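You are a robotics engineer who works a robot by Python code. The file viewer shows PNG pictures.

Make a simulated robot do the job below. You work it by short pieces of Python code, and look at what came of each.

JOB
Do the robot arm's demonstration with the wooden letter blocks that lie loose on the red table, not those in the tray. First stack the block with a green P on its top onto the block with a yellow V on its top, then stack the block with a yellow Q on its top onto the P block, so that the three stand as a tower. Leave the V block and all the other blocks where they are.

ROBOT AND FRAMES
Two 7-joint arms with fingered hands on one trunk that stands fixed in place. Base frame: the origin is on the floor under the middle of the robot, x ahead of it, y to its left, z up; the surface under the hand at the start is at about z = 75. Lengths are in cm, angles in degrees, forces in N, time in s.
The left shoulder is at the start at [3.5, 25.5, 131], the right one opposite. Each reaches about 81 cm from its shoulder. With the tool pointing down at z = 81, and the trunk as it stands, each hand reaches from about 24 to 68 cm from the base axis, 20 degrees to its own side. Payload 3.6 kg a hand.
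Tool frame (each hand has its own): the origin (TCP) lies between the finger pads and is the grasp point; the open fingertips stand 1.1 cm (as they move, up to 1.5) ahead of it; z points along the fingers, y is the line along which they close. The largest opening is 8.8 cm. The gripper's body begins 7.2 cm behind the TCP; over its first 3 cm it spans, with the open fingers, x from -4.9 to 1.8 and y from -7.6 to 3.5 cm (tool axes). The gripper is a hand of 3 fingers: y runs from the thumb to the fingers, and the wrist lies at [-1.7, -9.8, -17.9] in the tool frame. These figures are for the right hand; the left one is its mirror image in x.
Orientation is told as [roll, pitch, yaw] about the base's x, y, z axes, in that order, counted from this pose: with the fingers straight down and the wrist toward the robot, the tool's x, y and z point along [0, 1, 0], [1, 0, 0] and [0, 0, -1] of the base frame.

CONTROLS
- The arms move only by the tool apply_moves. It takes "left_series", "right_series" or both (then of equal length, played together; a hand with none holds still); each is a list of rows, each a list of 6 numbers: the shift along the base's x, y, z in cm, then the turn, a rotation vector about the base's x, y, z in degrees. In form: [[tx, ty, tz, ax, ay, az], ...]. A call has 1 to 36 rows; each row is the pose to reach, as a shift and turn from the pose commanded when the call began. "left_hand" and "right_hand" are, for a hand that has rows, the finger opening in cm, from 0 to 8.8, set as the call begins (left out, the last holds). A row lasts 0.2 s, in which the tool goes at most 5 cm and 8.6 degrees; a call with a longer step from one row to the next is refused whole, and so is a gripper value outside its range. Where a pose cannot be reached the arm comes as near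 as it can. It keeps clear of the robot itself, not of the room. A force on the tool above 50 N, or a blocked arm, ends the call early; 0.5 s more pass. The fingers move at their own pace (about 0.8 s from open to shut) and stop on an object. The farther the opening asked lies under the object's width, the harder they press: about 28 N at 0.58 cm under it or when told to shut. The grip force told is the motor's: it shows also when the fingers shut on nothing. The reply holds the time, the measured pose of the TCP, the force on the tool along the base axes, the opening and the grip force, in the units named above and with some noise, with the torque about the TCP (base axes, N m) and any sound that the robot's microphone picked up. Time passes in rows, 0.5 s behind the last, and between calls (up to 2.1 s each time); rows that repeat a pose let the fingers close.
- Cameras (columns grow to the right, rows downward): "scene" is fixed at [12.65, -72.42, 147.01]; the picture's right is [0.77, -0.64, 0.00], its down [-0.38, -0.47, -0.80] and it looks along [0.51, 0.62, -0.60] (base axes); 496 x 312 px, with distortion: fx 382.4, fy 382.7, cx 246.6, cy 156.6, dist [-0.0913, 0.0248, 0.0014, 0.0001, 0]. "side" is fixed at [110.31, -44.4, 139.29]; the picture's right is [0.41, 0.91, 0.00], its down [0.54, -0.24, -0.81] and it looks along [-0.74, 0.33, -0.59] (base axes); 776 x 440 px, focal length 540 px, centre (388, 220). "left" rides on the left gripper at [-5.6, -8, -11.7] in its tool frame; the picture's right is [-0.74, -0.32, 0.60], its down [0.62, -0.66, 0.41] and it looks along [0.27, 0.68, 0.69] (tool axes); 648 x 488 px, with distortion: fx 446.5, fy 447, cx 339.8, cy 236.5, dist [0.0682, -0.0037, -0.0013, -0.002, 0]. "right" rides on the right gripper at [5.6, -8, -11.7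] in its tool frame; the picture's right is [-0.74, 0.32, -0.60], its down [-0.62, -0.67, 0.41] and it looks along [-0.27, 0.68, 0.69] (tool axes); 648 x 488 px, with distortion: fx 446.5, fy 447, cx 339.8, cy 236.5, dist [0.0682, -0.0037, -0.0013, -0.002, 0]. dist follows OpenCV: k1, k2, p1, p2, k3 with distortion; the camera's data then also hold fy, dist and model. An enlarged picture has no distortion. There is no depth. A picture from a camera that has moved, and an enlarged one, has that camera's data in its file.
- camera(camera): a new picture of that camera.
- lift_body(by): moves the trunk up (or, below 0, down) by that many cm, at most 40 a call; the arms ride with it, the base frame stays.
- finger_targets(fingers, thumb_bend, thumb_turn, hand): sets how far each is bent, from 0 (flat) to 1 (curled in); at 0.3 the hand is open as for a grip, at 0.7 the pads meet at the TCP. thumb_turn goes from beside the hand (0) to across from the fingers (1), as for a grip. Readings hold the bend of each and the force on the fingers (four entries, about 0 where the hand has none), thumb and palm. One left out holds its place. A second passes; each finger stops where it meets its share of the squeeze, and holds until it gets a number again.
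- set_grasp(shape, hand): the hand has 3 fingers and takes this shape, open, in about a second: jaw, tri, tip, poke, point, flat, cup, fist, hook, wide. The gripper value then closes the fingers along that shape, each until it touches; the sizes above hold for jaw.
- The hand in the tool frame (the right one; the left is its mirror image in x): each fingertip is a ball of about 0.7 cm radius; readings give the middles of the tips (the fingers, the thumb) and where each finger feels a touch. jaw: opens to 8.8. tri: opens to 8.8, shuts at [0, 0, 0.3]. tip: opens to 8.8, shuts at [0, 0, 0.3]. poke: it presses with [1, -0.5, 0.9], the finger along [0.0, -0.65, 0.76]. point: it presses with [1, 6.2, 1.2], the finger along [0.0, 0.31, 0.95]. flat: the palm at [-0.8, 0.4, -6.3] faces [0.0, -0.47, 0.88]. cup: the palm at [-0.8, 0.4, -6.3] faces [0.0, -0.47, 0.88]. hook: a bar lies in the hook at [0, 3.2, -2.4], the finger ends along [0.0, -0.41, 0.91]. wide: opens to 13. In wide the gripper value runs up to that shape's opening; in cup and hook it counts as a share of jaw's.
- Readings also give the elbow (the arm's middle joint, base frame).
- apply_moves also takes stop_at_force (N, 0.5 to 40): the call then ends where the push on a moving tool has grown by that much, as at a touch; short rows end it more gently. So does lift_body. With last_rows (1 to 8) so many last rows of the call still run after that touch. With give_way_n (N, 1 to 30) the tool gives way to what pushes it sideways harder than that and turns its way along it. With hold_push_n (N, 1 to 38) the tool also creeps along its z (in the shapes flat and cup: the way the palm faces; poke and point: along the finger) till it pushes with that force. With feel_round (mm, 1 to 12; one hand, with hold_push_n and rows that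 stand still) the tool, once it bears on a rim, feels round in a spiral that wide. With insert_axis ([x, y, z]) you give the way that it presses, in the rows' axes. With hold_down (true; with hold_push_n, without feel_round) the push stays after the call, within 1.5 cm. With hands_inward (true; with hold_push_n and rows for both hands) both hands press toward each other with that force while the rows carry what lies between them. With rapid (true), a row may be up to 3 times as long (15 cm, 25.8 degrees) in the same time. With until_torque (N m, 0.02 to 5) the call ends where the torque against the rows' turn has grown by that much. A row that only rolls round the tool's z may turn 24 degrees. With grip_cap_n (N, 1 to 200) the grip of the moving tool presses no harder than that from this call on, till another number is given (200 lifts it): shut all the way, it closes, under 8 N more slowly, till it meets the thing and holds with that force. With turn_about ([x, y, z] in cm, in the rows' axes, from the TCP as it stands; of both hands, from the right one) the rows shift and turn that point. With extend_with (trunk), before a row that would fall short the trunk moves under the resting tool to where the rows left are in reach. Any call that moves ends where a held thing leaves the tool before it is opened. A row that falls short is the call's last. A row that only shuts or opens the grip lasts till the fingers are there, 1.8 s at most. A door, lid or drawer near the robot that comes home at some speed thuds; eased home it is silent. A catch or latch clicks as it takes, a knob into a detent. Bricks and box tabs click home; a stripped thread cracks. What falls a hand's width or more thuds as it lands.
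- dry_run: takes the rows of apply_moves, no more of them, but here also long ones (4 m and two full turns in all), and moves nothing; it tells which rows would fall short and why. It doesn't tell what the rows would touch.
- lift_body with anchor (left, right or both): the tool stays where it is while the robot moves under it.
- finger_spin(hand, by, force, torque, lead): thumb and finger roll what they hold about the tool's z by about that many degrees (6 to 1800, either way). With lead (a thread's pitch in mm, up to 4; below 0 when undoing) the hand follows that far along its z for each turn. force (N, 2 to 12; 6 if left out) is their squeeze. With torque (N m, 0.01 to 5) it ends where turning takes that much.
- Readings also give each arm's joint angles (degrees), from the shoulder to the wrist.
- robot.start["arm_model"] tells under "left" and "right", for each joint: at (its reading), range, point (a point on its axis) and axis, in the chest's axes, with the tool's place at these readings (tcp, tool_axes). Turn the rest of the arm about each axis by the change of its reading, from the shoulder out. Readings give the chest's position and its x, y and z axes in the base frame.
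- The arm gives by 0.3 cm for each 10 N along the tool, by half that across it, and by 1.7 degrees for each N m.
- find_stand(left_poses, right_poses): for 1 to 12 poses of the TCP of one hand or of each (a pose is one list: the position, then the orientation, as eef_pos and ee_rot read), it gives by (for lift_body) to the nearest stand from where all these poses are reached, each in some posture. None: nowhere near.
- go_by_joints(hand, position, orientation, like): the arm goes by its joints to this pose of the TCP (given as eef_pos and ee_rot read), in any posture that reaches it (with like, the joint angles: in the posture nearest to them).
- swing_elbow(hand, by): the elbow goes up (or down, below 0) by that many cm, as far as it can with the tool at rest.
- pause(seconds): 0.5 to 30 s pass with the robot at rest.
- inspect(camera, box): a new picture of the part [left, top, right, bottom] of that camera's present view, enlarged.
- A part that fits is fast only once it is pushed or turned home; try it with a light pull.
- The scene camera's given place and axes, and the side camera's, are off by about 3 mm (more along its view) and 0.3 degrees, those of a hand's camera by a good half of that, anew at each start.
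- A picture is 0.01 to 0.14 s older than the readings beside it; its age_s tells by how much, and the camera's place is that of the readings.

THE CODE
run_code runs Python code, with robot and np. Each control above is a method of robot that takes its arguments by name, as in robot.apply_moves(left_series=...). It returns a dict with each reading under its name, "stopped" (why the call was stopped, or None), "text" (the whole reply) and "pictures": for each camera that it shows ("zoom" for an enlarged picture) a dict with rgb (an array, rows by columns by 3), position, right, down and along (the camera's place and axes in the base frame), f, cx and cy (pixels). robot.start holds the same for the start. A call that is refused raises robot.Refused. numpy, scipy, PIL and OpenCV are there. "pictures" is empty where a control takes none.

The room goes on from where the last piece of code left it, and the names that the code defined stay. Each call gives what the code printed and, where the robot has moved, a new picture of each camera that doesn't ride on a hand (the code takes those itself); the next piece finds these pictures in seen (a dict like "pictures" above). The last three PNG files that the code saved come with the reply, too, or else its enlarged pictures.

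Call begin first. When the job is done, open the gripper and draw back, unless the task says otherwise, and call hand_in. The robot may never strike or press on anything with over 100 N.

Request:
begin()

```text
The code runs in /workdir/runs/start0.
t: 0.0
left_eef_pos: [47.75, -0.34, 112.94]
left_ee_rot: [0.1, 0.2, 0.0]
left_contact_force: [-0.2, -0.1, 0.4]
left_moment: [0.02, -0.02, 0.0]
left_finger_gap: 8.75
left_finger_force: 0.0
left_shape: jaw
left_bend: [0.3, 0.3, 0.97]
left_finger forces: [0.1, 0.1, 0.1, 0.1, 0.0, 0.0]
left_fingertips: [[-0.99, 5.15, 0.2], [1.0, 5.09, 0.28], [0.04, -5.11, 0.08]]
left_joint angles: [50.5, -4.6, -43.9, 103.5, 4.9, -114.7, 45.9]
left_elbow: [27.99, 20.86, 112.12]
right_eef_pos: [30.42, -34.29, 97.34]
right_ee_rot: [0.0, 0.2, 0.2]
right_contact_force: [0.4, -0.7, -0.6]
right_moment: [0.04, 0.01, -0.03]
right_finger_gap: 8.77
right_finger_force: 0.1
right_shape: jaw
right_bend: [0.3, 0.3, 0.97]
right_finger forces: [0.1, 0.0, 0.0, 0.1, 0.0, 0.0]
right_fingertips: [[0.99, 5.13, 0.17], [-0.99, 5.15, 0.25], [-0.01, -5.08, 0.11]]
right_joint angles: [-29.3, 44.4, 11.1, 141.8, 27.1, -70.8, 29.4]
right_elbow: [-5.59, -47.62, 110.83]
trunk travel left (down, up): [-45.2, 30.5]
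chest position: [1.87, -0.06, 130.98]
chest axes: [[0.9991, 0.0002, -0.0414], [-0.0002, 1.0, 0.0011], [0.0414, -0.0011, 0.9991]]
at 0 s; pictures: scene, side
```

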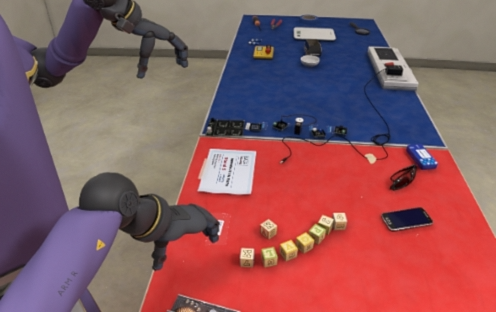

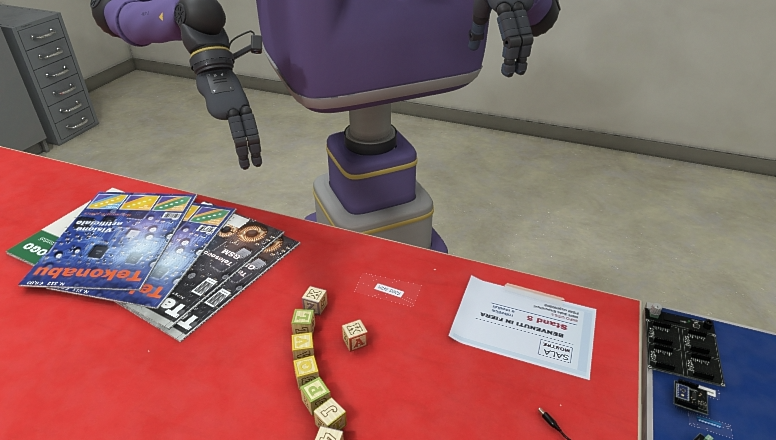

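```python
r=robot.inspect(camera="side", box=[260,270,410,440])
from PIL import Image
Image.fromarray(r['pictures']['zoom']['rgb']).save('a.png')
print({k:v for k,v in r['pictures']['zoom'].items() if k!='rgb'}, r['pictures']['zoom']['rgb'].shape)
r2=robot.inspect(camera="scene", box=[225,195,365,285])
Image.fromarray(r2['pictures']['zoom']['rgb']).save('b.png')
print({k:v for k,v in r2['pictures']['zoom'].items() if k!='rgb'}, r2['pictures']['zoom']['rgb'].shape)
r3=robot.camera(camera="right")
Image.fromarray(r3['pictures']['right']['rgb']).save('c.png')
print({k:v for k,v in r3['pictures']['right'].items() if k!='rgb'})
print(robot.start['arm_model'])
```

```text
{'position': array([110.31, -44.4 , 139.29]), 'right': array([0.406 , 0.9139, 0.    ]), 'down': array([ 0.5415, -0.2406, -0.8056]), 'along': array([-0.7362,  0.3271, -0.5925]), 'f': 1397.7, 'cx': 525.2, 'cy': -129.4, 'age_s': 0.074} (440, 776, 3)
{'position': array([ 12.65, -72.42, 147.01]), 'right': array([ 0.7725, -0.635 ,  0.    ]), 'down': array([-0.3826, -0.4654, -0.7982]), 'along': array([ 0.5069,  0.6166, -0.6024]), 'f': 1293.6, 'cx': 81.0, 'cy': -129.9, 'age_s': 0.082} (312, 496, 3)
{'position': array([ 22.44, -28.65, 109.08]), 'right': array([ 0.3213, -0.7354,  0.5965]), 'down': array([-0.6657, -0.6234, -0.4101]), 'along': array([ 0.6736, -0.2653, -0.6898]), 'f': 446.5, 'cx': 339.8, 'cy': 236.5, 'fy': 447.0, 'dist': array([ 0.0682, -0.0037, -0.0013, -0.002 ,  0.    ]), 'model': 'radial', 'age_s': 0.05}
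{'left': {'at': [50.45, -4.64, -43.88, 103.5, 4.85, -114.65, 45.94], 'range': [[-66.0, 170.0], [-23.0, 147.0], [-147.0, 147.0], [2.0, 144.0], [-164.0, 164.0], [-115.0, 115.0], [-172.0, 172.0]], 'point': [[1.74, 18.81, 0.05], [1.74, 25.61, 0.05], [8.95, 24.85, -5.88], [26.97, 21.05, -17.98], [31.49, 14.34, -12.69], [35.87, 1.57, 1.5], [39.36, 1.56, -2.75]], 'axis': [[0.0, -1.0, 0.0011], [0.6352, 0.0008, 0.7723], [-0.7698, 0.0816, 0.633], [-0.4854, -0.7189, -0.4975], [-0.2234, 0.6522, -0.7244], [-0.5551, -0.696, -0.4554], [-0.635, 0.001, 0.7725]], 'slides': [False, False, False, False, False, False, False], 'tcp': [46.4, -0.13, -15.97], 'tool_axes': [[0.0, 1.0, -0.0013], [0.9991, 0.0001, 0.0422], [0.0422, -0.0013, -0.9991]]}, 'right': {'at': [-29.25, 44.36, 11.08, 141.79, 27.1, -70.77, 29.39], 'range': [[-66.0, 170.0], [-23.0, 147.0], [-147.0, 147.0], [2.0, 144.0], [-164.0, 164.0], [-115.0, 115.0], [-172.0, 172.0]], 'point': [[1.74, -18.51, 0.1], [1.74, -25.31, 0.1], [-1.52, -31.86, -5.73], [-6.43, -47.55, -20.4], [2.83, -44.85, -19.89], [19.37, -35.75, -14.66], [22.86, -35.75, -18.91]], 'axis': [[0.0, -1.0, 0.0011], [-0.8734, 0.0006, 0.4869], [-0.3482, -0.6999, -0.6236], [0.1662, -0.7008, 0.6937], [0.8443, 0.4646, 0.2671], [0.38, -0.8704, 0.3129], [0.6349, -0.0005, -0.7726]], 'slides': [False, False, False, False, False, False, False], 'tcp': [29.89, -34.09, -32.13], 'tool_axes': [[-0.0011, 1.0, -0.0016], [0.9991, 0.0011, 0.0421], [0.0421, -0.0015, -0.9991]]}}
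at 0 s; pictures: a.png, b.png, c.png
```

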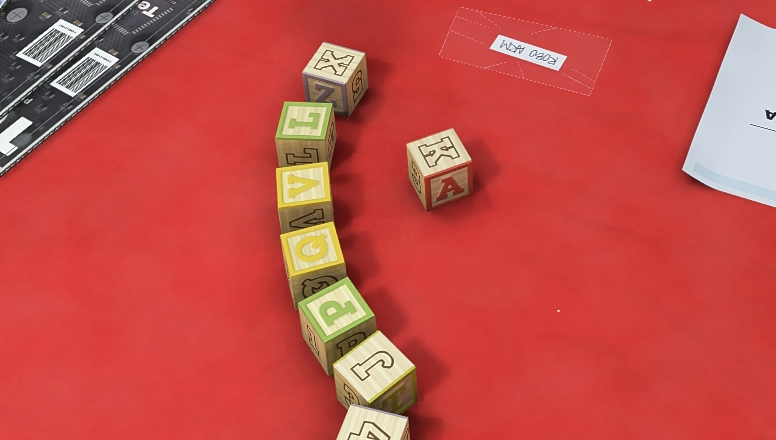

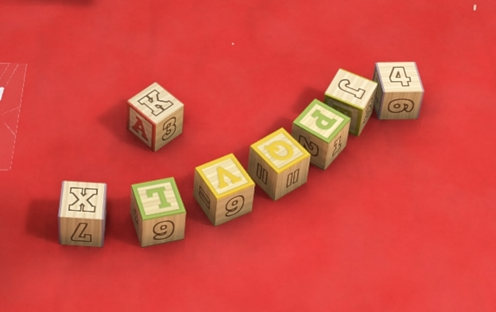

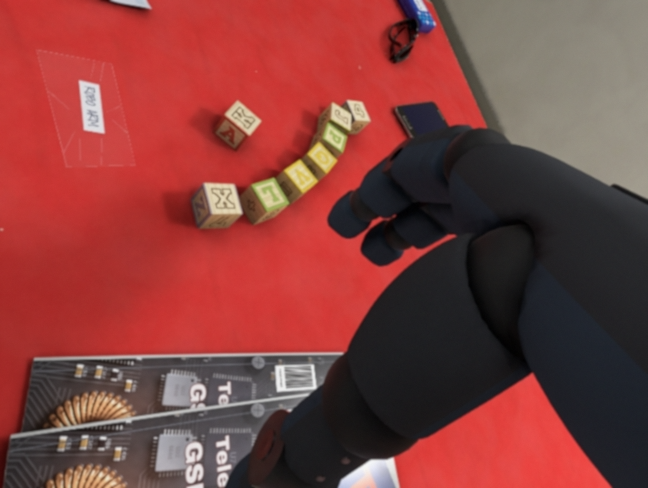

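```python
import cv2
def save(p,name,scale=1):
    im=Image.fromarray(p['rgb'])
    if scale!=1: im=im.resize((int(im.width*scale),int(im.height*scale)),Image.BICUBIC)
    im.save(name)
def meta(p): return {k:(np.round(v,4).tolist() if isinstance(v,np.ndarray) else v) for k,v in p.items() if k!='rgb'}
def ray(p,u,v):
    if 'dist' in p and p['dist'] is not None:
        K=np.array([[p['f'],0,p['cx']],[0,p.get('fy',p['f']),p['cy']],[0,0,1]])
        x,y=cv2.undistortPoints(np.array([[[u,v]]],float),K,np.array(p['dist'],float))[0,0]
    else:
        x=(u-p['cx'])/p['f'];y=(v-p['cy'])/p['f']
    d=np.array(p['right'])*x+np.array(p['down'])*y+np.array(p['along'])
    return np.array(p['position'],float),d/np.linalg.norm(d)
def atz(p,u,v,z):
    o,d=ray(p,u,v); return o+d*(z-o[2])/d[2]
def proj(p,X):
    X=np.atleast_2d(X)-np.array(p['position'])
    c=np.stack([X@p['right'],X@p['down'],X@p['along']],1)
    K=np.array([[p['f'],0,p['cx']],[0,p.get('fy',p['f']),p['cy']],[0,0,1]])
    d=np.array(p['dist'],float) if p.get('dist') is not None else np.zeros(5)
    return cv2.projectPoints(c,np.zeros(3),np.zeros(3),K,d)[0][:,0]
def tri(*obs):
    A=np.zeros((3,3));b=np.zeros(3);R=[]
    for p,u,v in obs:
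        o,d=ray(p,u,v);M=np.eye(3)-np.outer(d,d);A+=M;b+=M@o;R.append((o,M))
    X=np.linalg.solve(A,b)
    return X,[round(float(np.linalg.norm(M@(X-o))),2) for o,M in R]
zs=robot.inspect(camera="side", box=[250,330,380,420])['pictures']['zoom']
zc=robot.inspect(camera="scene", box=[268,213,348,268])['pictures']['zoom']
zr=robot.inspect(camera="right", box=[230,90,390,230])['pictures']['zoom']
save(zs,'a.png',1.5);save(zc,'b.png',2);save(zr,'c.png',1.5)
print(meta(zs),meta(zc),meta(zr))
```

```text
{'position': [110.31, -44.4, 139.29], 'right': [0.406, 0.9139, 0.0], 'down': [0.5415, -0.2406, -0.8056], 'along': [-0.7362, 0.3271, -0.5925], 'f': 2640.1, 'cx': 744.9, 'cy': -537.8, 'age_s': 0.074} {'position': [12.65, -72.42, 147.01], 'right': [0.7725, -0.635, 0.0], 'down': [-0.3826, -0.4654, -0.7982], 'along': [0.5069, 0.6166, -0.6024], 'f': 2117.1, 'cx': -96.0, 'cy': -312.6, 'age_s': 0.082} {'position': [22.44, -28.65, 109.08], 'right': [0.3213, -0.7354, 0.5965], 'down': [-0.6657, -0.6234, -0.4101], 'along': [0.6736, -0.2653, -0.6898], 'f': 1570.4, 'cx': 427.8, 'cy': 510.0, 'age_s': 0.05}
at 0 s; pictures: a.png, b.png, c.png
```

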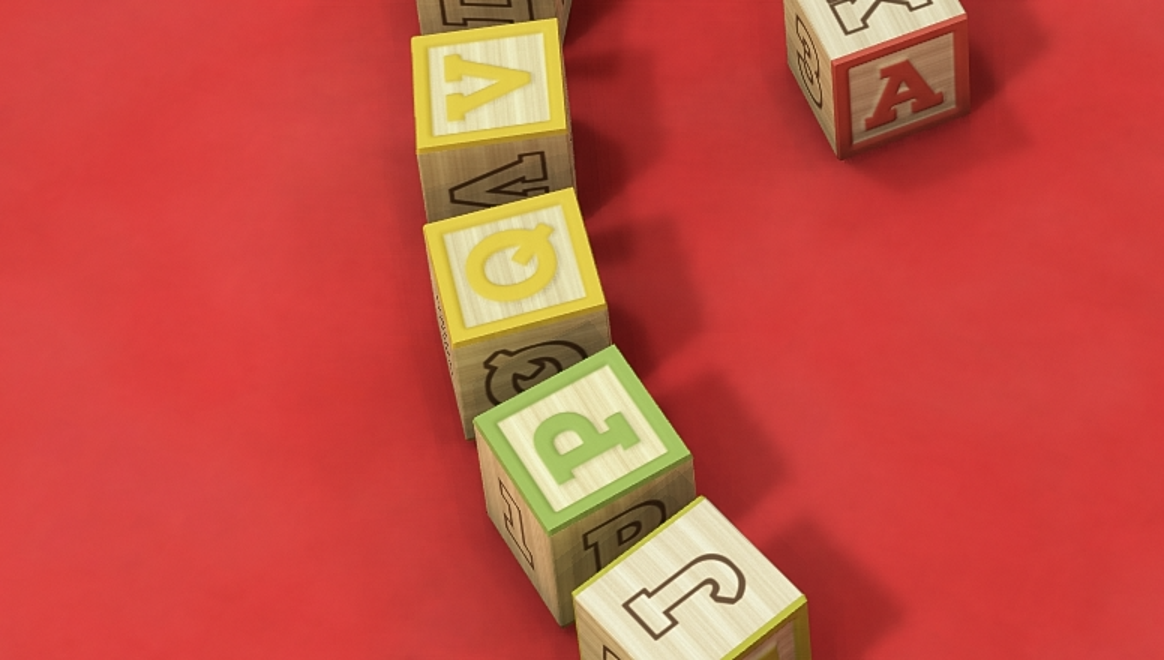

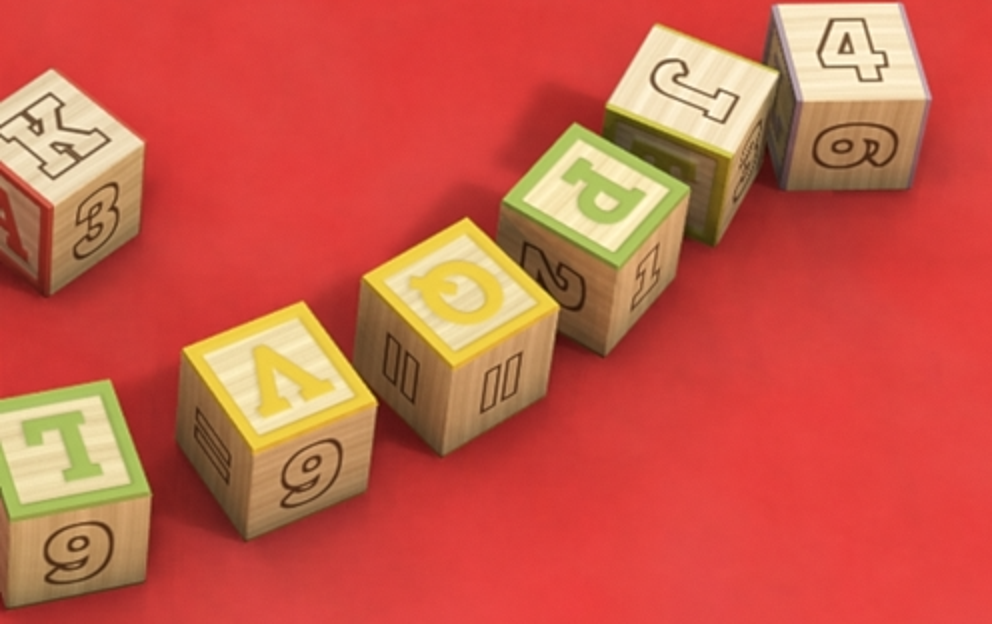

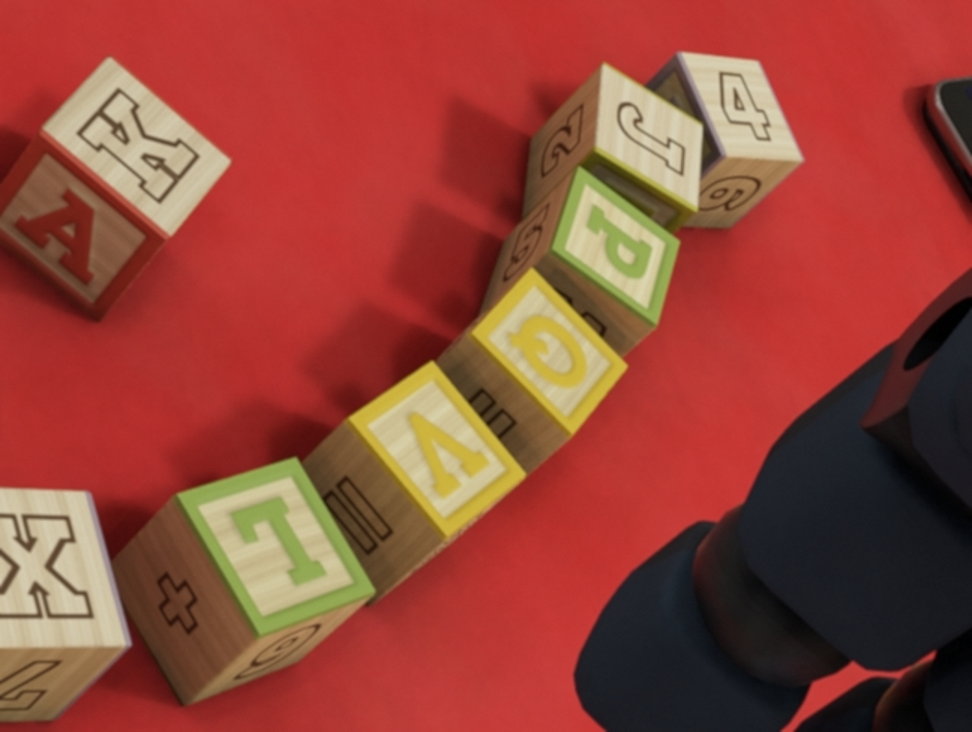

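```python
S={'V':[(556,18),(412,37),(418,149),(566,125)],'Q':[(572,188),(423,226),(453,344),(606,303)],'P':[(612,346),(474,419),(551,531),(692,455)]}
C={'V':[(182,349),(251,449),(377,403),(302,301)],'Q':[(361,276),(454,366),(559,305),(467,217)],'P':[(501,201),(617,266),(690,188),(575,123)]}
Rr={'V':[(350,417),(447,538),(526,476),(433,361)],'Q':[(472,330),(571,434),(627,367),(533,268)],'P':[(551,249),(656,325),(680,241),(581,166)]}
def px(q,s): return ((q[0]+.5)/s-.5,(q[1]+.5)/s-.5)
def sq(pts):
    pts=np.array(pts);c=pts.mean(0)
    e1=(pts[2]-pts[1]+pts[3]-pts[0])/2; e2=(pts[0]-pts[1]+pts[3]-pts[2])/2
    return np.round(c,2),round(np.linalg.norm(e1),2),round(np.linalg.norm(e2),2),round(np.degrees(np.arctan2(e1[1],e1[0])),1),round(np.degrees(np.arctan2(e2[1],e2[0]))-90,1)
B={}
for k in 'VQP':
    pts=[]
    for i in range(4):
        X,e=tri((zs,*px(S[k][i],1.5)),(zc,*px(C[k][i],2)),(zr,*px(Rr[k][i],1.5)))
        print(k,i,np.round(X,2),e);pts.append(X)
    B[k]=np.array(pts);print(sq(pts))
print(tri((zs,*px((561,626),1.5)),(zc,*px((683,275),2))))
print(tri((zs,*px((467,438),1.5)),(zc,*px((547,394),2))))
for nm,q in {'J':[(702,497),(573,594),(806,598)]}.items():
    for a in q: print(nm,atz(zs,*px(a,1.5),B['P'][:,2].mean()))
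```

```text
V 0 [ 55.32 -32.43  77.76] [0.11, 0.22, 0.22]
V 1 [ 54.6  -35.24  77.75] [0.11, 0.24, 0.24]
V 2 [ 57.45 -35.96  77.7 ] [0.12, 0.25, 0.24]
V 3 [ 58.11 -33.11  77.78] [0.11, 0.25, 0.24]
(array([ 56.37, -34.19,  77.75]), np.float64(2.91), np.float64(2.91), np.float64(-13.9), np.float64(-13.7))
Q 0 [ 59.61 -33.43  77.74] [0.12, 0.21, 0.22]
Q 1 [ 59.34 -36.34  77.71] [0.14, 0.26, 0.27]
Q 2 [ 62.23 -36.61  77.7 ] [0.12, 0.26, 0.26]
Q 3 [ 62.51 -33.72  77.73] [0.1, 0.25, 0.23]
(array([ 60.92, -35.03,  77.72]), np.float64(2.91), np.float64(2.92), np.float64(-5.6), np.float64(-5.4))
P 0 [ 63.45 -33.86  77.68] [0.13, 0.23, 0.24]
P 1 [ 63.99 -36.7   77.69] [0.13, 0.24, 0.25]
P 2 [ 66.88 -36.17  77.69] [0.11, 0.24, 0.23]
P 3 [ 66.37 -33.33  77.7 ] [0.1, 0.23, 0.22]
(array([ 65.17, -35.02,  77.69]), np.float64(2.95), np.float64(2.89), np.float64(10.3), np.float64(10.4))
(array([ 67.05197234, -36.39060591,  75.23273349]), [0.08, 0.08])
(array([ 62.34979363, -36.75496193,  75.16538355]), [0.04, 0.04])
J [ 67.17576258 -33.48325553  77.6920489 ]
J [ 68.14853292 -36.23253652  77.6920489 ]
J [ 69.90145174 -32.48564618  77.6920489 ]
at 0 s; pictures: none, as the robot has not moved
```

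```python
poses=[[65.2,-35,76.8,0,0,100.3],[65.2,-35,86,0,0,100.3],[56.4,-34.2,79.8,0,0,76.2],[60.9,-35,76.8,0,0,84.5],[56.4,-34.2,90,0,0,76.2]]
def tr(f,**k):
    try:
        r=f(**k); print(r['text']); return r
    except robot.Refused as e: print('REFUSED',e)
tr(robot.find_stand,right_poses=poses)
for p in poses: tr(robot.find_stand,right_poses=[p])
print('left')
tr(robot.find_stand,left_poses=[p[:5]+[p[5]-180] for p in poses])
print('right -90')
tr(robot.find_stand,right_poses=[p[:5]+[p[5]-180] for p in poses])
```

```text
by: -40.0
by: -40.0
by: -40.0
by: -30.0
by: -40.0
by: -30.0
left
by: None
right -90
by: -40.0
at 0 s; pictures: scene, side
```

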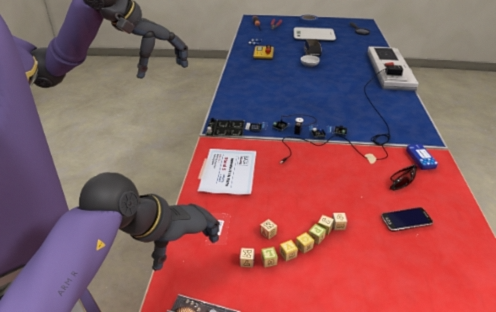

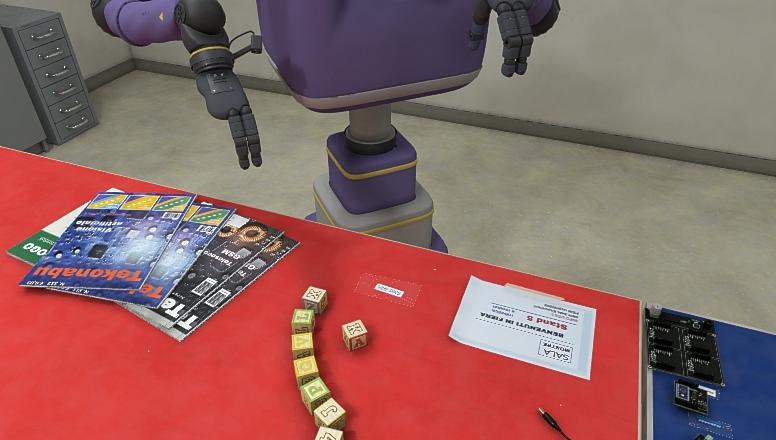

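```python
sd=seen['side'];sc=seen['scene']
for uv in [(0,147),(200,193),(400,241),(640,301),(776,331)]: print(uv,np.round(atz(sd,*uv,75),1))
for uv in [(140,310),(200,137),(243,15)]: print(uv,np.round(atz(sc,*uv,75),1))
for roll in (-10,-20,-30,-40):
    print(roll); tr(robot.find_stand,right_poses=[p[:3]+[roll,0,p[5]] for p in poses])
for pitch in (-20,20):
    print('pitch',pitch); tr(robot.find_stand,right_poses=[p[:3]+[0,pitch,p[5]] for p in poses])
for roll in (10,20,30,40):
    print('-90',roll); tr(robot.find_stand,right_poses=[p[:3]+[roll,0,p[5]-180] for p in poses])
l=robot.camera(camera='left')['pictures']['left'];save(l,'a.png')
save(robot.inspect(camera='side',box=[150,0,560,260])['pictures']['zoom'],'b.png')
save(robot.inspect(camera='scene',box=[190,0,460,170])['pictures']['zoom'],'c.png',2)
```

```text
(0, 147) [-36.1 -83.9  75. ]
(200, 193) [  5. -42.  75.]
(400, 241) [37.5 -9.6 75. ]
(640, 301) [68.4 20.3 75. ]
(776, 331) [82.1 34.8 75. ]
(140, 310) [ 22.8 -25.3  75. ]
(200, 137) [68.1 19.7 75. ]
(243, 15) [165.5 117.1  75. ]
-10
by: -40.0
-20
by: -40.0
-30
by: -40.0
-40
by: -40.0
pitch -20
by: None
pitch 20
by: -40.0
-90 10
by: -30.0
-90 20
by: -30.0
-90 30
by: -20.0
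-90 40
by: -20.0
at 0 s; pictures: scene, side, a.png, b.png, c.png
```

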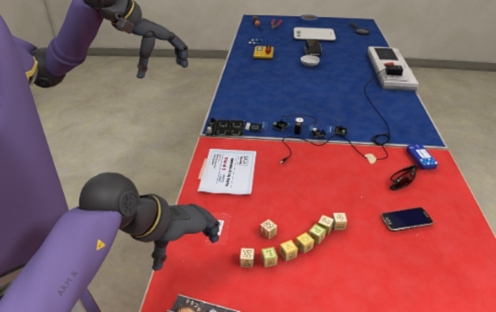

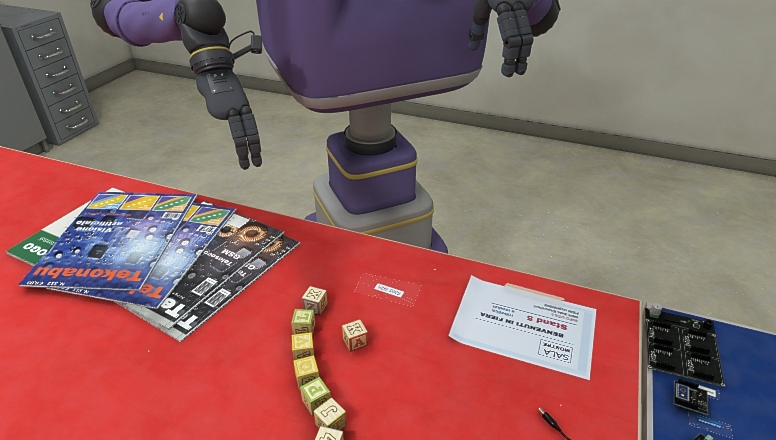

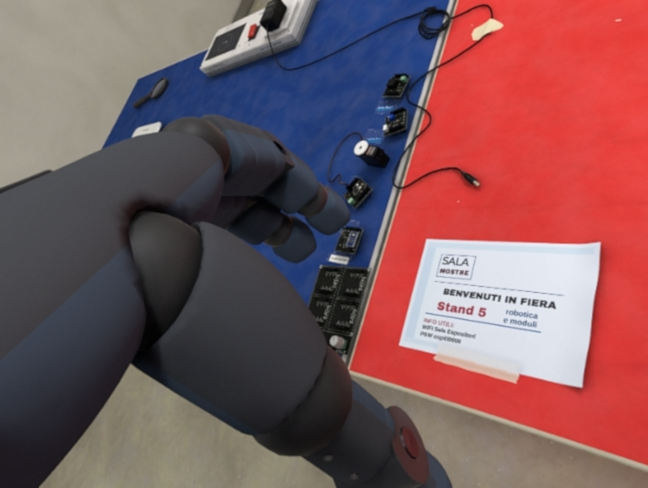

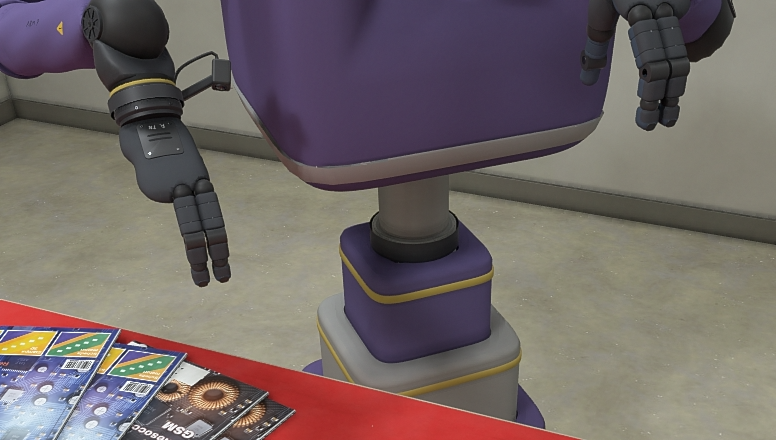

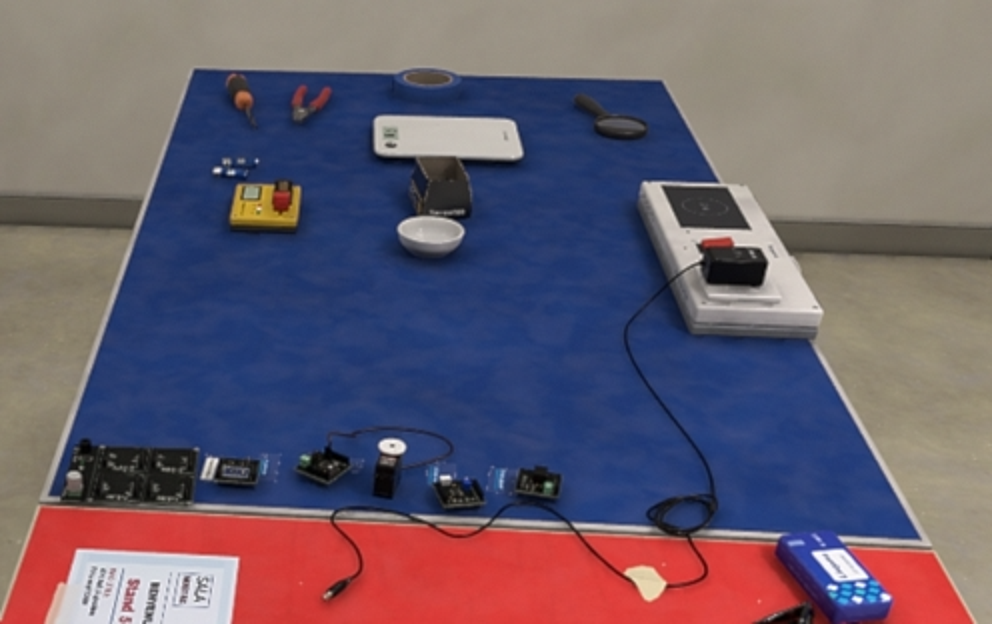

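```python
from scipy.spatial.transform import Rotation as Ro
R0=np.array([[0,1,0],[1,0,0],[0,0,-1.]]).T
def Rof(rpy): return Ro.from_euler('xyz',rpy,degrees=True).as_matrix()@R0
def rpyof(R): return Ro.from_matrix(R@R0.T).as_euler('xyz',degrees=True)
def lin(d,rv=(0,0,0),step=3,astep=6,hold=0):
    d=np.array(d,float);rv=np.array(rv,float)
    n=int(max(1,np.ceil(np.linalg.norm(d)/step),np.ceil(np.linalg.norm(rv)/astep)))
    return [list(np.r_[d,rv]*i/n) for i in range(1,n+1)]+[list(np.r_[d,rv])]*hold
print(list(robot.start.keys()))
tr(robot.dry_run,left_series=lin([-10,30,0]))
tr(robot.dry_run,right_series=lin([12,0,5]))
```

```text
['stopped', 'text', 't', 'left_eef_pos', 'left_ee_rot', 'left_contact_force', 'left_moment', 'left_finger_gap', 'left_finger_force', 'left_shape', 'left_bend', 'left_finger forces', 'left_fingertips', 'left_joint angles', 'left_elbow', 'right_eef_pos', 'right_ee_rot', 'right_contact_force', 'right_moment', 'right_finger_gap', 'right_finger_force', 'right_shape', 'right_bend', 'right_finger forces', 'right_fingertips', 'right_joint angles', 'right_elbow', 'trunk travel left (down, up)', 'chest position', 'chest axes', 'pictures', 'arm_model']
every row is in reach
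left fingertips at the last pose, as now bent (base frame): [[42.7, 28.7, 112.8], [42.7, 30.7, 112.8], [32.5, 29.7, 113.0]]
every row is in reach
right fingertips at the last pose, as now bent (base frame): [[47.5, -33.2, 102.3], [47.5, -35.2, 102.3], [37.3, -34.2, 102.5]]
at 0 s; pictures: scene, side
```

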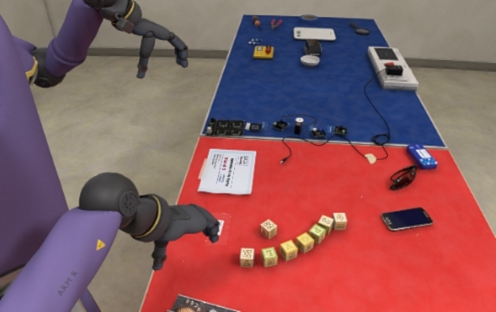

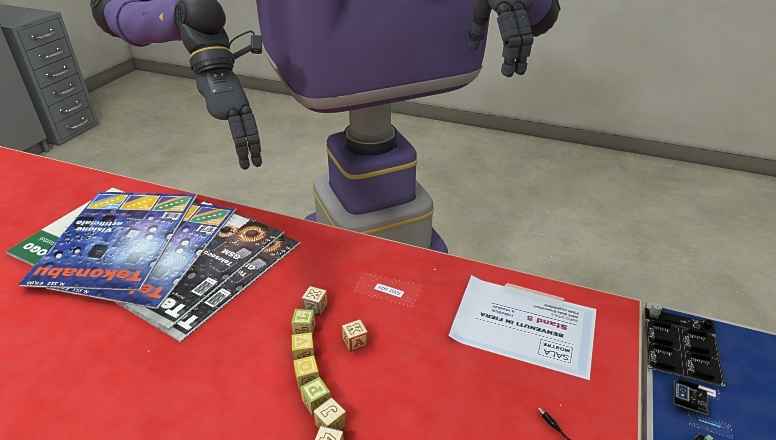

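```python
last=robot.start
def show(r,keys=('t','stopped','right_eef_pos','right_ee_rot','right_contact_force','right_finger_gap','right_finger_force','right_joint angles','right_elbow','chest position')):
    global last; last=r
    print({k:(np.round(r[k],2).tolist() if isinstance(r.get(k),(np.ndarray,list)) else r.get(k)) for k in keys})
show(robot.apply_moves(left_series=lin([-5,32,0])))
show(robot.apply_moves(right_series=lin([18,0,0])))
r=robot.lift_body(by=-10,anchor='right');print(r['text']);last=r
```

```text
{'t': 3.3, 'stopped': None, 'right_eef_pos': [30.49, -34.19, 97.48], 'right_ee_rot': [0.0, 0.2, 0.2], 'right_contact_force': [0.9, 0.0, -0.1], 'right_finger_gap': 8.77, 'right_finger_force': 0.1, 'right_joint angles': [-29.1, 44.4, 11.0, 141.7, 27.2, -70.8, 29.4], 'right_elbow': [-5.52, -47.74, 110.85], 'chest position': [1.68, 0.05, 131.05]}
{'t': 5.6, 'stopped': None, 'right_eef_pos': [48.4, -34.19, 97.49], 'right_ee_rot': [0.0, 0.2, 0.2], 'right_contact_force': [-0.3, -0.2, 0.2], 'right_finger_gap': 8.77, 'right_finger_force': 0.0, 'right_joint angles': [15.6, 39.7, -12.5, 109.4, 30.1, -75.2, 22.4], 'right_elbow': [12.04, -44.81, 107.7], 'chest position': [1.67, -0.08, 131.01]}
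t: 7.8
left_eef_pos: [42.5, 31.8, 103.01]
left_ee_rot: [0.1, 0.2, 0.0]
left_contact_force: [0.0, 0.4, 0.8]
left_moment: [-0.02, 0.02, 0.04]
left_finger_gap: 8.75
left_finger_force: 0.0
left_shape: jaw
left_bend: [0.3, 0.3, 0.97]
left_finger forces: [0.1, 0.1, 0.0, 0.0, 0.0, 0.0]
left_fingertips: [[-0.99, 5.15, 0.2], [1.0, 5.09, 0.28], [0.04, -5.11, 0.08]]
left_joint angles: [36.8, 67.8, -23.3, 135.7, 54.0, -87.3, 50.1]
left_elbow: [14.44, 53.66, 111.37]
right_eef_pos: [48.21, -34.04, 97.55]
right_ee_rot: [0.0, 0.2, 0.2]
right_contact_force: [-0.3, -0.4, 0.6]
right_moment: [0.0, 0.03, 0.02]
right_finger_gap: 8.77
right_finger_force: 0.0
right_shape: jaw
right_bend: [0.3, 0.3, 0.97]
right_finger forces: [0.1, 0.1, 0.1, 0.0, 0.1, 0.0]
right_fingertips: [[0.99, 5.13, 0.17], [-0.99, 5.15, 0.25], [-0.01, -5.08, 0.11]]
right_joint angles: [25.3, 44.1, -7.5, 120.8, 38.6, -91.7, 25.9]
right_elbow: [15.93, -46.92, 100.7]
trunk travel left (down, up): [-35.2, 40.5]
chest position: [3.87, 0.0, 121.16]
chest axes: [[0.9956, 0.0, -0.0935], [0.0, 1.0, -0.0001], [0.0935, 0.0001, 0.9956]]
at 8 s; pictures: scene, side
```

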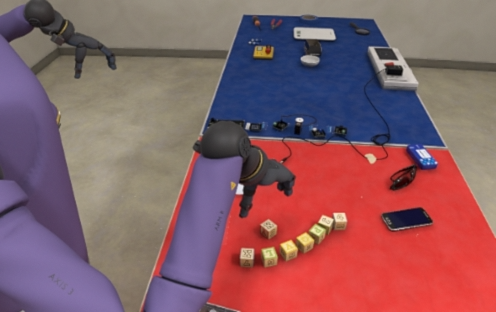

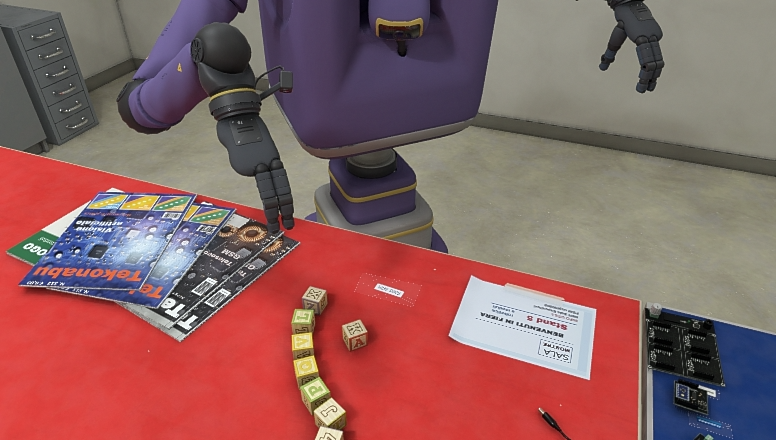

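```python
am=robot.start['arm_model']['right']
P_=np.array(am['point']);A_=np.array(am['axis']);A_/=np.linalg.norm(A_,axis=1)[:,None];q0=np.array(am['at']);rng=np.array(am['range'])
def fk(q,cp,cR):
    R=np.eye(3);t=np.zeros(3);pts=[]
    for i in range(7):
        pts.append(R@P_[i]+t)
        Ri=Ro.from_rotvec(A_[i]*np.radians(q[i]-q0[i])).as_matrix()
        t=t+R@(P_[i]-Ri@P_[i]);R=R@Ri
    tcp=R@np.array(am['tcp'])+t;T=R@np.array(am['tool_axes']).T
    return cp+cR@tcp,cR@T,np.array([cp+cR@p for p in pts])
cp=np.array(last['chest position']);cR=np.array(last['chest axes']).T
a,b,c=fk(last['right_joint angles'],cp,cR);print(a,rpyof(b),c.round(1))
def chest(by):
    return np.array([1.7-0.22*by,0,131+by*0.99]),Ro.from_euler('y',2.37-0.3*by,degrees=True).as_matrix()
from scipy.optimize import least_squares
def ik(pose,by,seeds=12,q=None):
    cp,cR=chest(by);Rt=Rof(pose[3:]);out=[]
    rs=np.random.RandomState(0)
    for s in range(seeds):
        qi=np.array(q,float) if (q is not None and s==0) else rng[:,0]+(rng[:,1]-rng[:,0])*(0.15+0.7*rs.rand(7))
        def f(q):
            p,R,_=fk(q,cp,cR)
            return np.r_[p-pose[:3],Ro.from_matrix(R@Rt.T).as_rotvec()*30,0.02*(q-rng.mean(1))/(rng[:,1]-rng[:,0])*5]
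        o=least_squares(f,np.clip(qi,rng[:,0]+3.1,rng[:,1]-3.1),bounds=(rng[:,0]+3,rng[:,1]-3),max_nfev=60)
        out.append((np.linalg.norm(o.fun[:6]),o.x,fk(o.x,cp,cR)[2][3]))
    out.sort(key=lambda x:round(x[0],1));return out
for by in(-20,-25,-30,-35,-40):
    for nm,ps in [('+',[0,0,100.3]),('+t',[-15,0,100.3]),('-',[0,0,-79.7]),('-t10',[10,0,-79.7]),('-t20',[20,0,-79.7])]:
        o=ik(np.array([65.2,-35,76.8]+ps),by,seeds=4)[0]
        print(by,nm,round(o[0],2),o[1].round(0),o[2].round(0))
```

```text
[ 48.08068449 -34.09677728  97.8355387 ] [-0.01142373  0.09889609  0.06805755] [[  5.6 -18.5 121.1]
 [  5.6 -25.3 121.1]
 [  7.9 -31.8 114.8]
 [ 16.1 -46.8 100.8]
 [ 24.6 -44.4 104.7]
 [ 38.3 -35.8 115.7]
 [ 41.6 -35.8 111.3]]
-20 + 4.5 [ 82.  22. -77.  11. -66.  87.  64.] [ 37. -34. 103.]
-20 +t 1.26 [ 81.  24. -78.  11. -58.  80.  53.] [ 36. -35. 103.]
-20 - 0.0 [ 59.  12. -25.  53. -10. -97.  87.] [ 33. -30.  94.]
-20 -t10 0.0 [ 52.  16. -26.  65.  -9. -94.  93.] [ 31. -33.  91.]
-20 -t20 0.0 [ 45.  17. -23.  74. -11. -89.  98.] [ 28. -34.  89.]
-25 + 2.78 [ 88.  23. -79.  11. -64.  92.  66.] [ 38. -35. 101.]
-25 +t 0.0 [ 84.  32. -72.  28. -65.  82.  63.] [ 36. -40.  99.]
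-25 - 0.0 [  60.   14.  -24.   64.  -11. -107.   83.] [ 34. -32.  89.]
-25 -t10 0.0 [  54.   17.  -23.   75.   -9. -103.   89.] [ 32. -33.  86.]
-25 -t20 0.0 [ 48.  19. -22.  83. -10. -97.  95.] [ 29. -35.  84.]
-30 + 1.35 [ 94.  23. -79.  11. -65.  98.  69.] [ 40. -35.  98.]
-30 +t 0.0 [ 87.  40. -72.  44. -65.  82.  73.] [ 35. -43.  96.]
-30 - 0.0 [  61.    8.  -11.   71.  -25. -112.   70.] [ 35. -29.  83.]
-30 -t10 0.0 [  56.   15.  -17.   82.  -14. -110.   81.] [ 33. -32.  82.]
-30 -t20 0.0 [  52.   20.  -20.   90.   -9. -105.   91.] [ 31. -35.  80.]
-35 + 0.23 [100.  24. -80.  11. -65. 103.  71.] [ 41. -35.  95.]
-35 +t 0.0 [ 92.  44. -70.  52. -66.  85.  80.] [ 35. -45.  93.]
-35 - 0.0 [  65.   -3.    4.   77.  -45. -112.   55.] [ 37. -24.  79.]
-35 -t10 0.0 [  59.    3.   -2.   87.  -33. -112.   64.] [ 36. -27.  77.]
-35 -t20 0.0 [  55.   15.  -13.   95.  -16. -112.   81.] [ 34. -33.  76.]
-40 + 0.0 [102.  31. -66.  28. -74. 106.  83.] [ 40. -39.  91.]
-40 +t 0.0 [ 97.  47. -67.  57. -66.  89.  86.] [ 36. -46.  89.]
-40 - 0.0 [  71.   -9.   12.   80.  -57. -112.   45.] [ 40. -21.  77.]
-40 -t10 0.0 [  66.   -5.    7.   90.  -47. -112.   51.] [ 38. -23.  74.]
-40 -t20 0.0 [  60.    1.    2.   98.  -35. -112.   62.] [ 37. -26.  71.]
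at 8 s; pictures: none, as the robot has not moved
```

```python
P2=[[65.2,-35,76.8,-79.7],[65.2,-35,84,-79.7],[56.4,-34.2,79.8,-103.8],[60.9,-35,76.8,-95.5],[56.4,-34.2,82.8,-103.8],[56.4,-34.2,88,-103.8]]
for roll in (0,10):
  for p in P2:
    ps=p[:3]+[roll,0,p[3]]
    r=robot.find_stand(right_poses=[ps])
    s=[]
    for by in (-10,-15,-20,-25):
        o=ik(np.array(ps),by,seeds=2,q=[59,12,-25,53,-10,-97,87])[0]; s.append((by,round(o[0],1),o[1].round(0).astype(int).tolist()))
    print(ps,r['text'],s)
```

```text
[65.2, -35, 76.8, 0, 0, -79.7] by: -30.0 [(-10, np.float64(1.5), [66, 4, -39, 11, -2, -68, 98]), (-15, np.float64(0.0), [61, 8, -26, 34, -12, -84, 91]), (-20, np.float64(0.0), [59, 11, -24, 53, -12, -97, 86]), (-25, np.float64(0.0), [60, 14, -24, 64, -11, -107, 83])]
[65.2, -35, 84, 0, 0, -79.7] by: -30.0 [(-10, np.float64(0.0), [63, 6, -22, 31, -15, -84, 89]), (-15, np.float64(0.0), [61, 11, -24, 50, -12, -98, 85]), (-20, np.float64(0.0), [62, 13, -24, 61, -11, -107, 81]), (-25, np.float64(0.0), [63, 7, -10, 68, -27, -112, 69])]
[56.4, -34.2, 79.8, 0, 0, -103.8] by: -20.0 [(-10, np.float64(0.0), [47, 7, -18, 52, -17, -105, 108]), (-15, np.float64(0.0), [45, 2, -5, 66, -33, -112, 96]), (-20, np.float64(0.0), [48, -8, 10, 75, -54, -112, 80]), (-25, np.float64(0.0), [52, -15, 17, 83, -66, -112, 69])]
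[60.9, -35, 76.8, 0, 0, -95.5] by: -20.0 [(-10, np.float64(0.2), [65, 3, -37, 11, -2, -78, 110]), (-15, np.float64(0.0), [55, 8, -22, 46, -15, -99, 102]), (-20, np.float64(0.0), [53, 8, -15, 60, -22, -109, 94]), (-25, np.float64(0.0), [54, -1, 1, 70, -41, -112, 79])]
[56.4, -34.2, 82.8, 0, 0, -103.8] by: -20.0 [(-10, np.float64(0.0), [47, 6, -13, 58, -23, -109, 103]), (-15, np.float64(0.0), [47, -4, 4, 69, -45, -112, 87]), (-20, np.float64(0.0), [50, -12, 14, 78, -61, -112, 74]), (-25, np.float64(0.0), [56, -17, 20, 84, -72, -112, 65])]
[56.4, -34.2, 88, 0, 0, -103.8] by: -20.0 [(-10, np.float64(0.0), [48, -2, 2, 65, -42, -112, 90]), (-15, np.float64(0.0), [51, -11, 13, 74, -59, -112, 76]), (-20, np.float64(0.0), [56, -17, 20, 81, -71, -112, 66]), (-25, np.float64(0.4), [63, -20, 24, 85, -79, -112, 58])]
[65.2, -35, 76.8, 10, 0, -79.7] by: -20.0 [(-10, np.float64(0.0), [56, 7, -26, 29, -15, -69, 101]), (-15, np.float64(0.0), [51, 12, -24, 52, -13, -84, 95]), (-20, np.float64(0.0), [52, 15, -24, 65, -10, -94, 92]), (-25, np.float64(0.0), [54, 17, -23, 75, -9, -103, 89])]
[65.2, -35, 84, 10, 0, -79.7] by: -20.0 [(-10, np.float64(0.0), [53, 11, -24, 51, -12, -85, 94]), (-15, np.float64(0.0), [53, 14, -24, 64, -10, -95, 91]), (-20, np.float64(0.0), [56, 16, -23, 72, -9, -104, 88]), (-25, np.float64(0.0), [60, 17, -21, 79, -10, -111, 83])]
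[56.4, -34.2, 79.8, 10, 0, -103.8] by: -10.0 [(-10, np.float64(0.0), [40, 8, -17, 64, -22, -102, 113]), (-15, np.float64(0.0), [40, 7, -13, 75, -27, -110, 105]), (-20, np.float64(0.0), [41, -3, 0, 85, -44, -112, 90]), (-25, np.float64(0.0), [45, -11, 8, 91, -57, -112, 77])]
[60.9, -35, 76.8, 10, 0, -95.5] by: -20.0 [(-10, np.float64(0.0), [49, 7, -22, 42, -18, -85, 112]), (-15, np.float64(0.0), [47, 10, -20, 60, -18, -97, 106]), (-20, np.float64(0.0), [47, 12, -19, 72, -18, -107, 101]), (-25, np.float64(0.0), [48, 6, -9, 80, -30, -112, 90])]
[56.4, -34.2, 82.8, 10, 0, -103.8] by: -10.0 [(-10, np.float64(0.0), [40, 7, -15, 69, -25, -106, 109]), (-15, np.float64(0.0), [41, 3, -7, 79, -35, -112, 97]), (-20, np.float64(0.0), [44, -7, 5, 87, -51, -112, 83]), (-25, np.float64(0.0), [49, -14, 11, 93, -63, -112, 71])]
[56.4, -34.2, 88, 10, 0, -103.8] by: -10.0 [(-10, np.float64(0.0), [42, 4, -9, 76, -32, -112, 100]), (-15, np.float64(0.0), [44, -6, 4, 84, -50, -112, 84]), (-20, np.float64(0.0), [49, -13, 11, 90, -62, -112, 73]), (-25, np.float64(0.0), [56, -18, 16, 94, -71, -112, 63])]
at 8 s; pictures: scene, side
```

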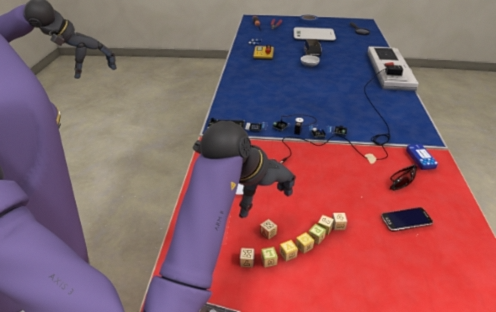

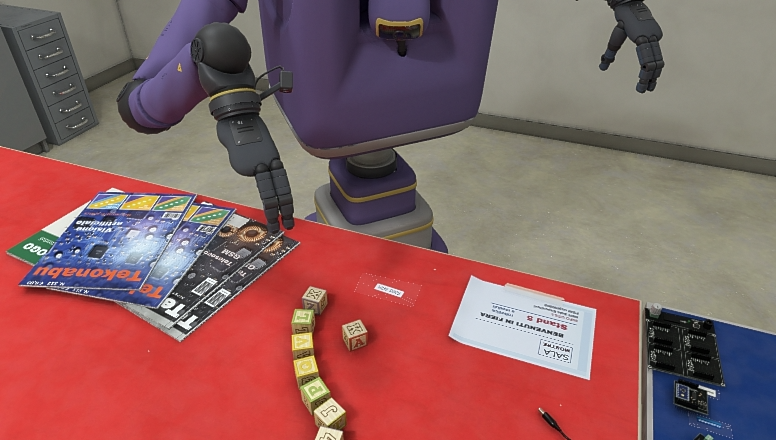

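```python
def cur(r=None):
    r=r or last
    return np.array(r['right_eef_pos'],float),Rof(r['right_ee_rot'])
def path(wps,step=3,astep=6,hold=0,start=None):
    p0,Rs=start or cur(); rows=[];pp,Rp=p0,Rs
    for w in wps:
        p=np.array(w[:3],float);R=Rof(w[3:]);rv=Ro.from_matrix(R@Rp.T).as_rotvec()
        n=int(max(1,np.ceil(np.linalg.norm(p-pp)/step),np.ceil(np.degrees(np.linalg.norm(rv))/astep)))
        for i in range(1,n+1):
            Ri=Ro.from_rotvec(rv*i/n).as_matrix()@Rp
            rows.append(np.r_[pp+(p-pp)*i/n-p0,np.degrees(Ro.from_matrix(Ri@Rs.T).as_rotvec())].tolist())
        pp,Rp=p,R
    return rows+[rows[-1]]*hold
show(robot.lift_body(by=-7,anchor='right'))
h1=robot.camera(camera='right')['pictures']['right'];save(h1,'a.png')
tr(robot.dry_run,right_series=path([[62,-35,88,0,0,-79.7],[65.2,-35,84,0,0,-79.7],[65.2,-35,76.8,0,0,-79.7],[65.2,-35,84,0,0,-79.7],[56.4,-34.2,84,0,0,-103.8],[56.4,-34.2,79.8,0,0,-103.8],[56.4,-34.2,88,0,0,-103.8]],step=5,astep=8.5))
```

```text
{'t': 9.6, 'stopped': None, 'right_eef_pos': [48.23, -34.03, 97.52], 'right_ee_rot': [0.0, 0.2, 0.2], 'right_contact_force': [0.4, -0.5, -0.3], 'right_finger_gap': 8.77, 'right_finger_force': 0.1, 'right_joint angles': [36.3, 46.1, -4.5, 126.0, 45.9, -103.4, 28.7], 'right_elbow': [20.33, -47.8, 96.07], 'chest position': [5.75, 0.12, 114.26]}
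every row is in reach
right fingertips at the last pose, as now bent (base frame): [[56.3, -39.6, 87.7], [54.3, -39.1, 87.7], [57.8, -29.4, 87.9]]
at 10 s; pictures: scene, side, a.png
```

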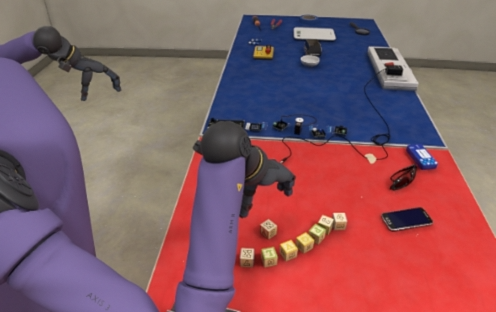

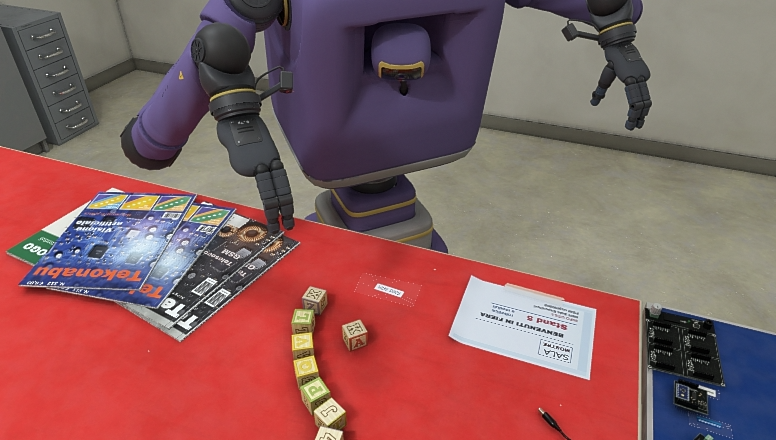

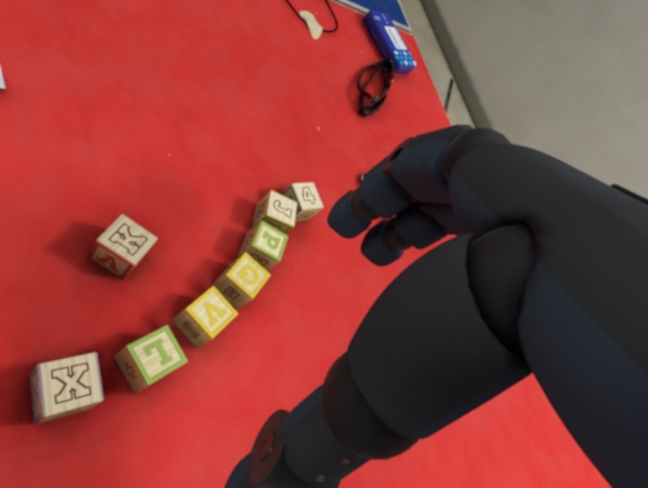

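```python
z1=robot.inspect(camera='right',box=[160,200,330,360])['pictures']['zoom'];save(z1,'a.png',1.5)
def go(wps,step=3,astep=6,hold=2,**k):
    r=robot.apply_moves(right_series=path(wps,step,astep,hold,start=cmd),**k);
    setcmd(wps[-1]) if r['stopped'] is None else setcmd(list(r['right_eef_pos'])+list(r['right_ee_rot']))
    show(r);return r
def setcmd(w):
    global cmd; cmd=(np.array(w[:3],float),Rof(w[3:]))
cmd=cur()
r=go([[60,-35,93,0,0,-50],[65.2,-35,87,0,0,-79.7]])
h2=robot.camera(camera='right')['pictures']['right'];save(h2,'b.png',1.5)
```

```text
{'t': 13.2, 'stopped': None, 'right_eef_pos': [65.29, -34.97, 86.93], 'right_ee_rot': [0.0, -0.2, -79.8], 'right_contact_force': [0.0, 0.3, 1.7], 'right_finger_gap': 8.77, 'right_finger_force': 0.0, 'right_joint angles': [63.9, 15.4, -28.9, 60.8, -5.5, -107.7, 84.4], 'right_elbow': [33.81, -32.37, 98.63], 'chest position': [5.9, 0.07, 114.12]}
at 13 s; pictures: scene, side, a.png, b.png
```

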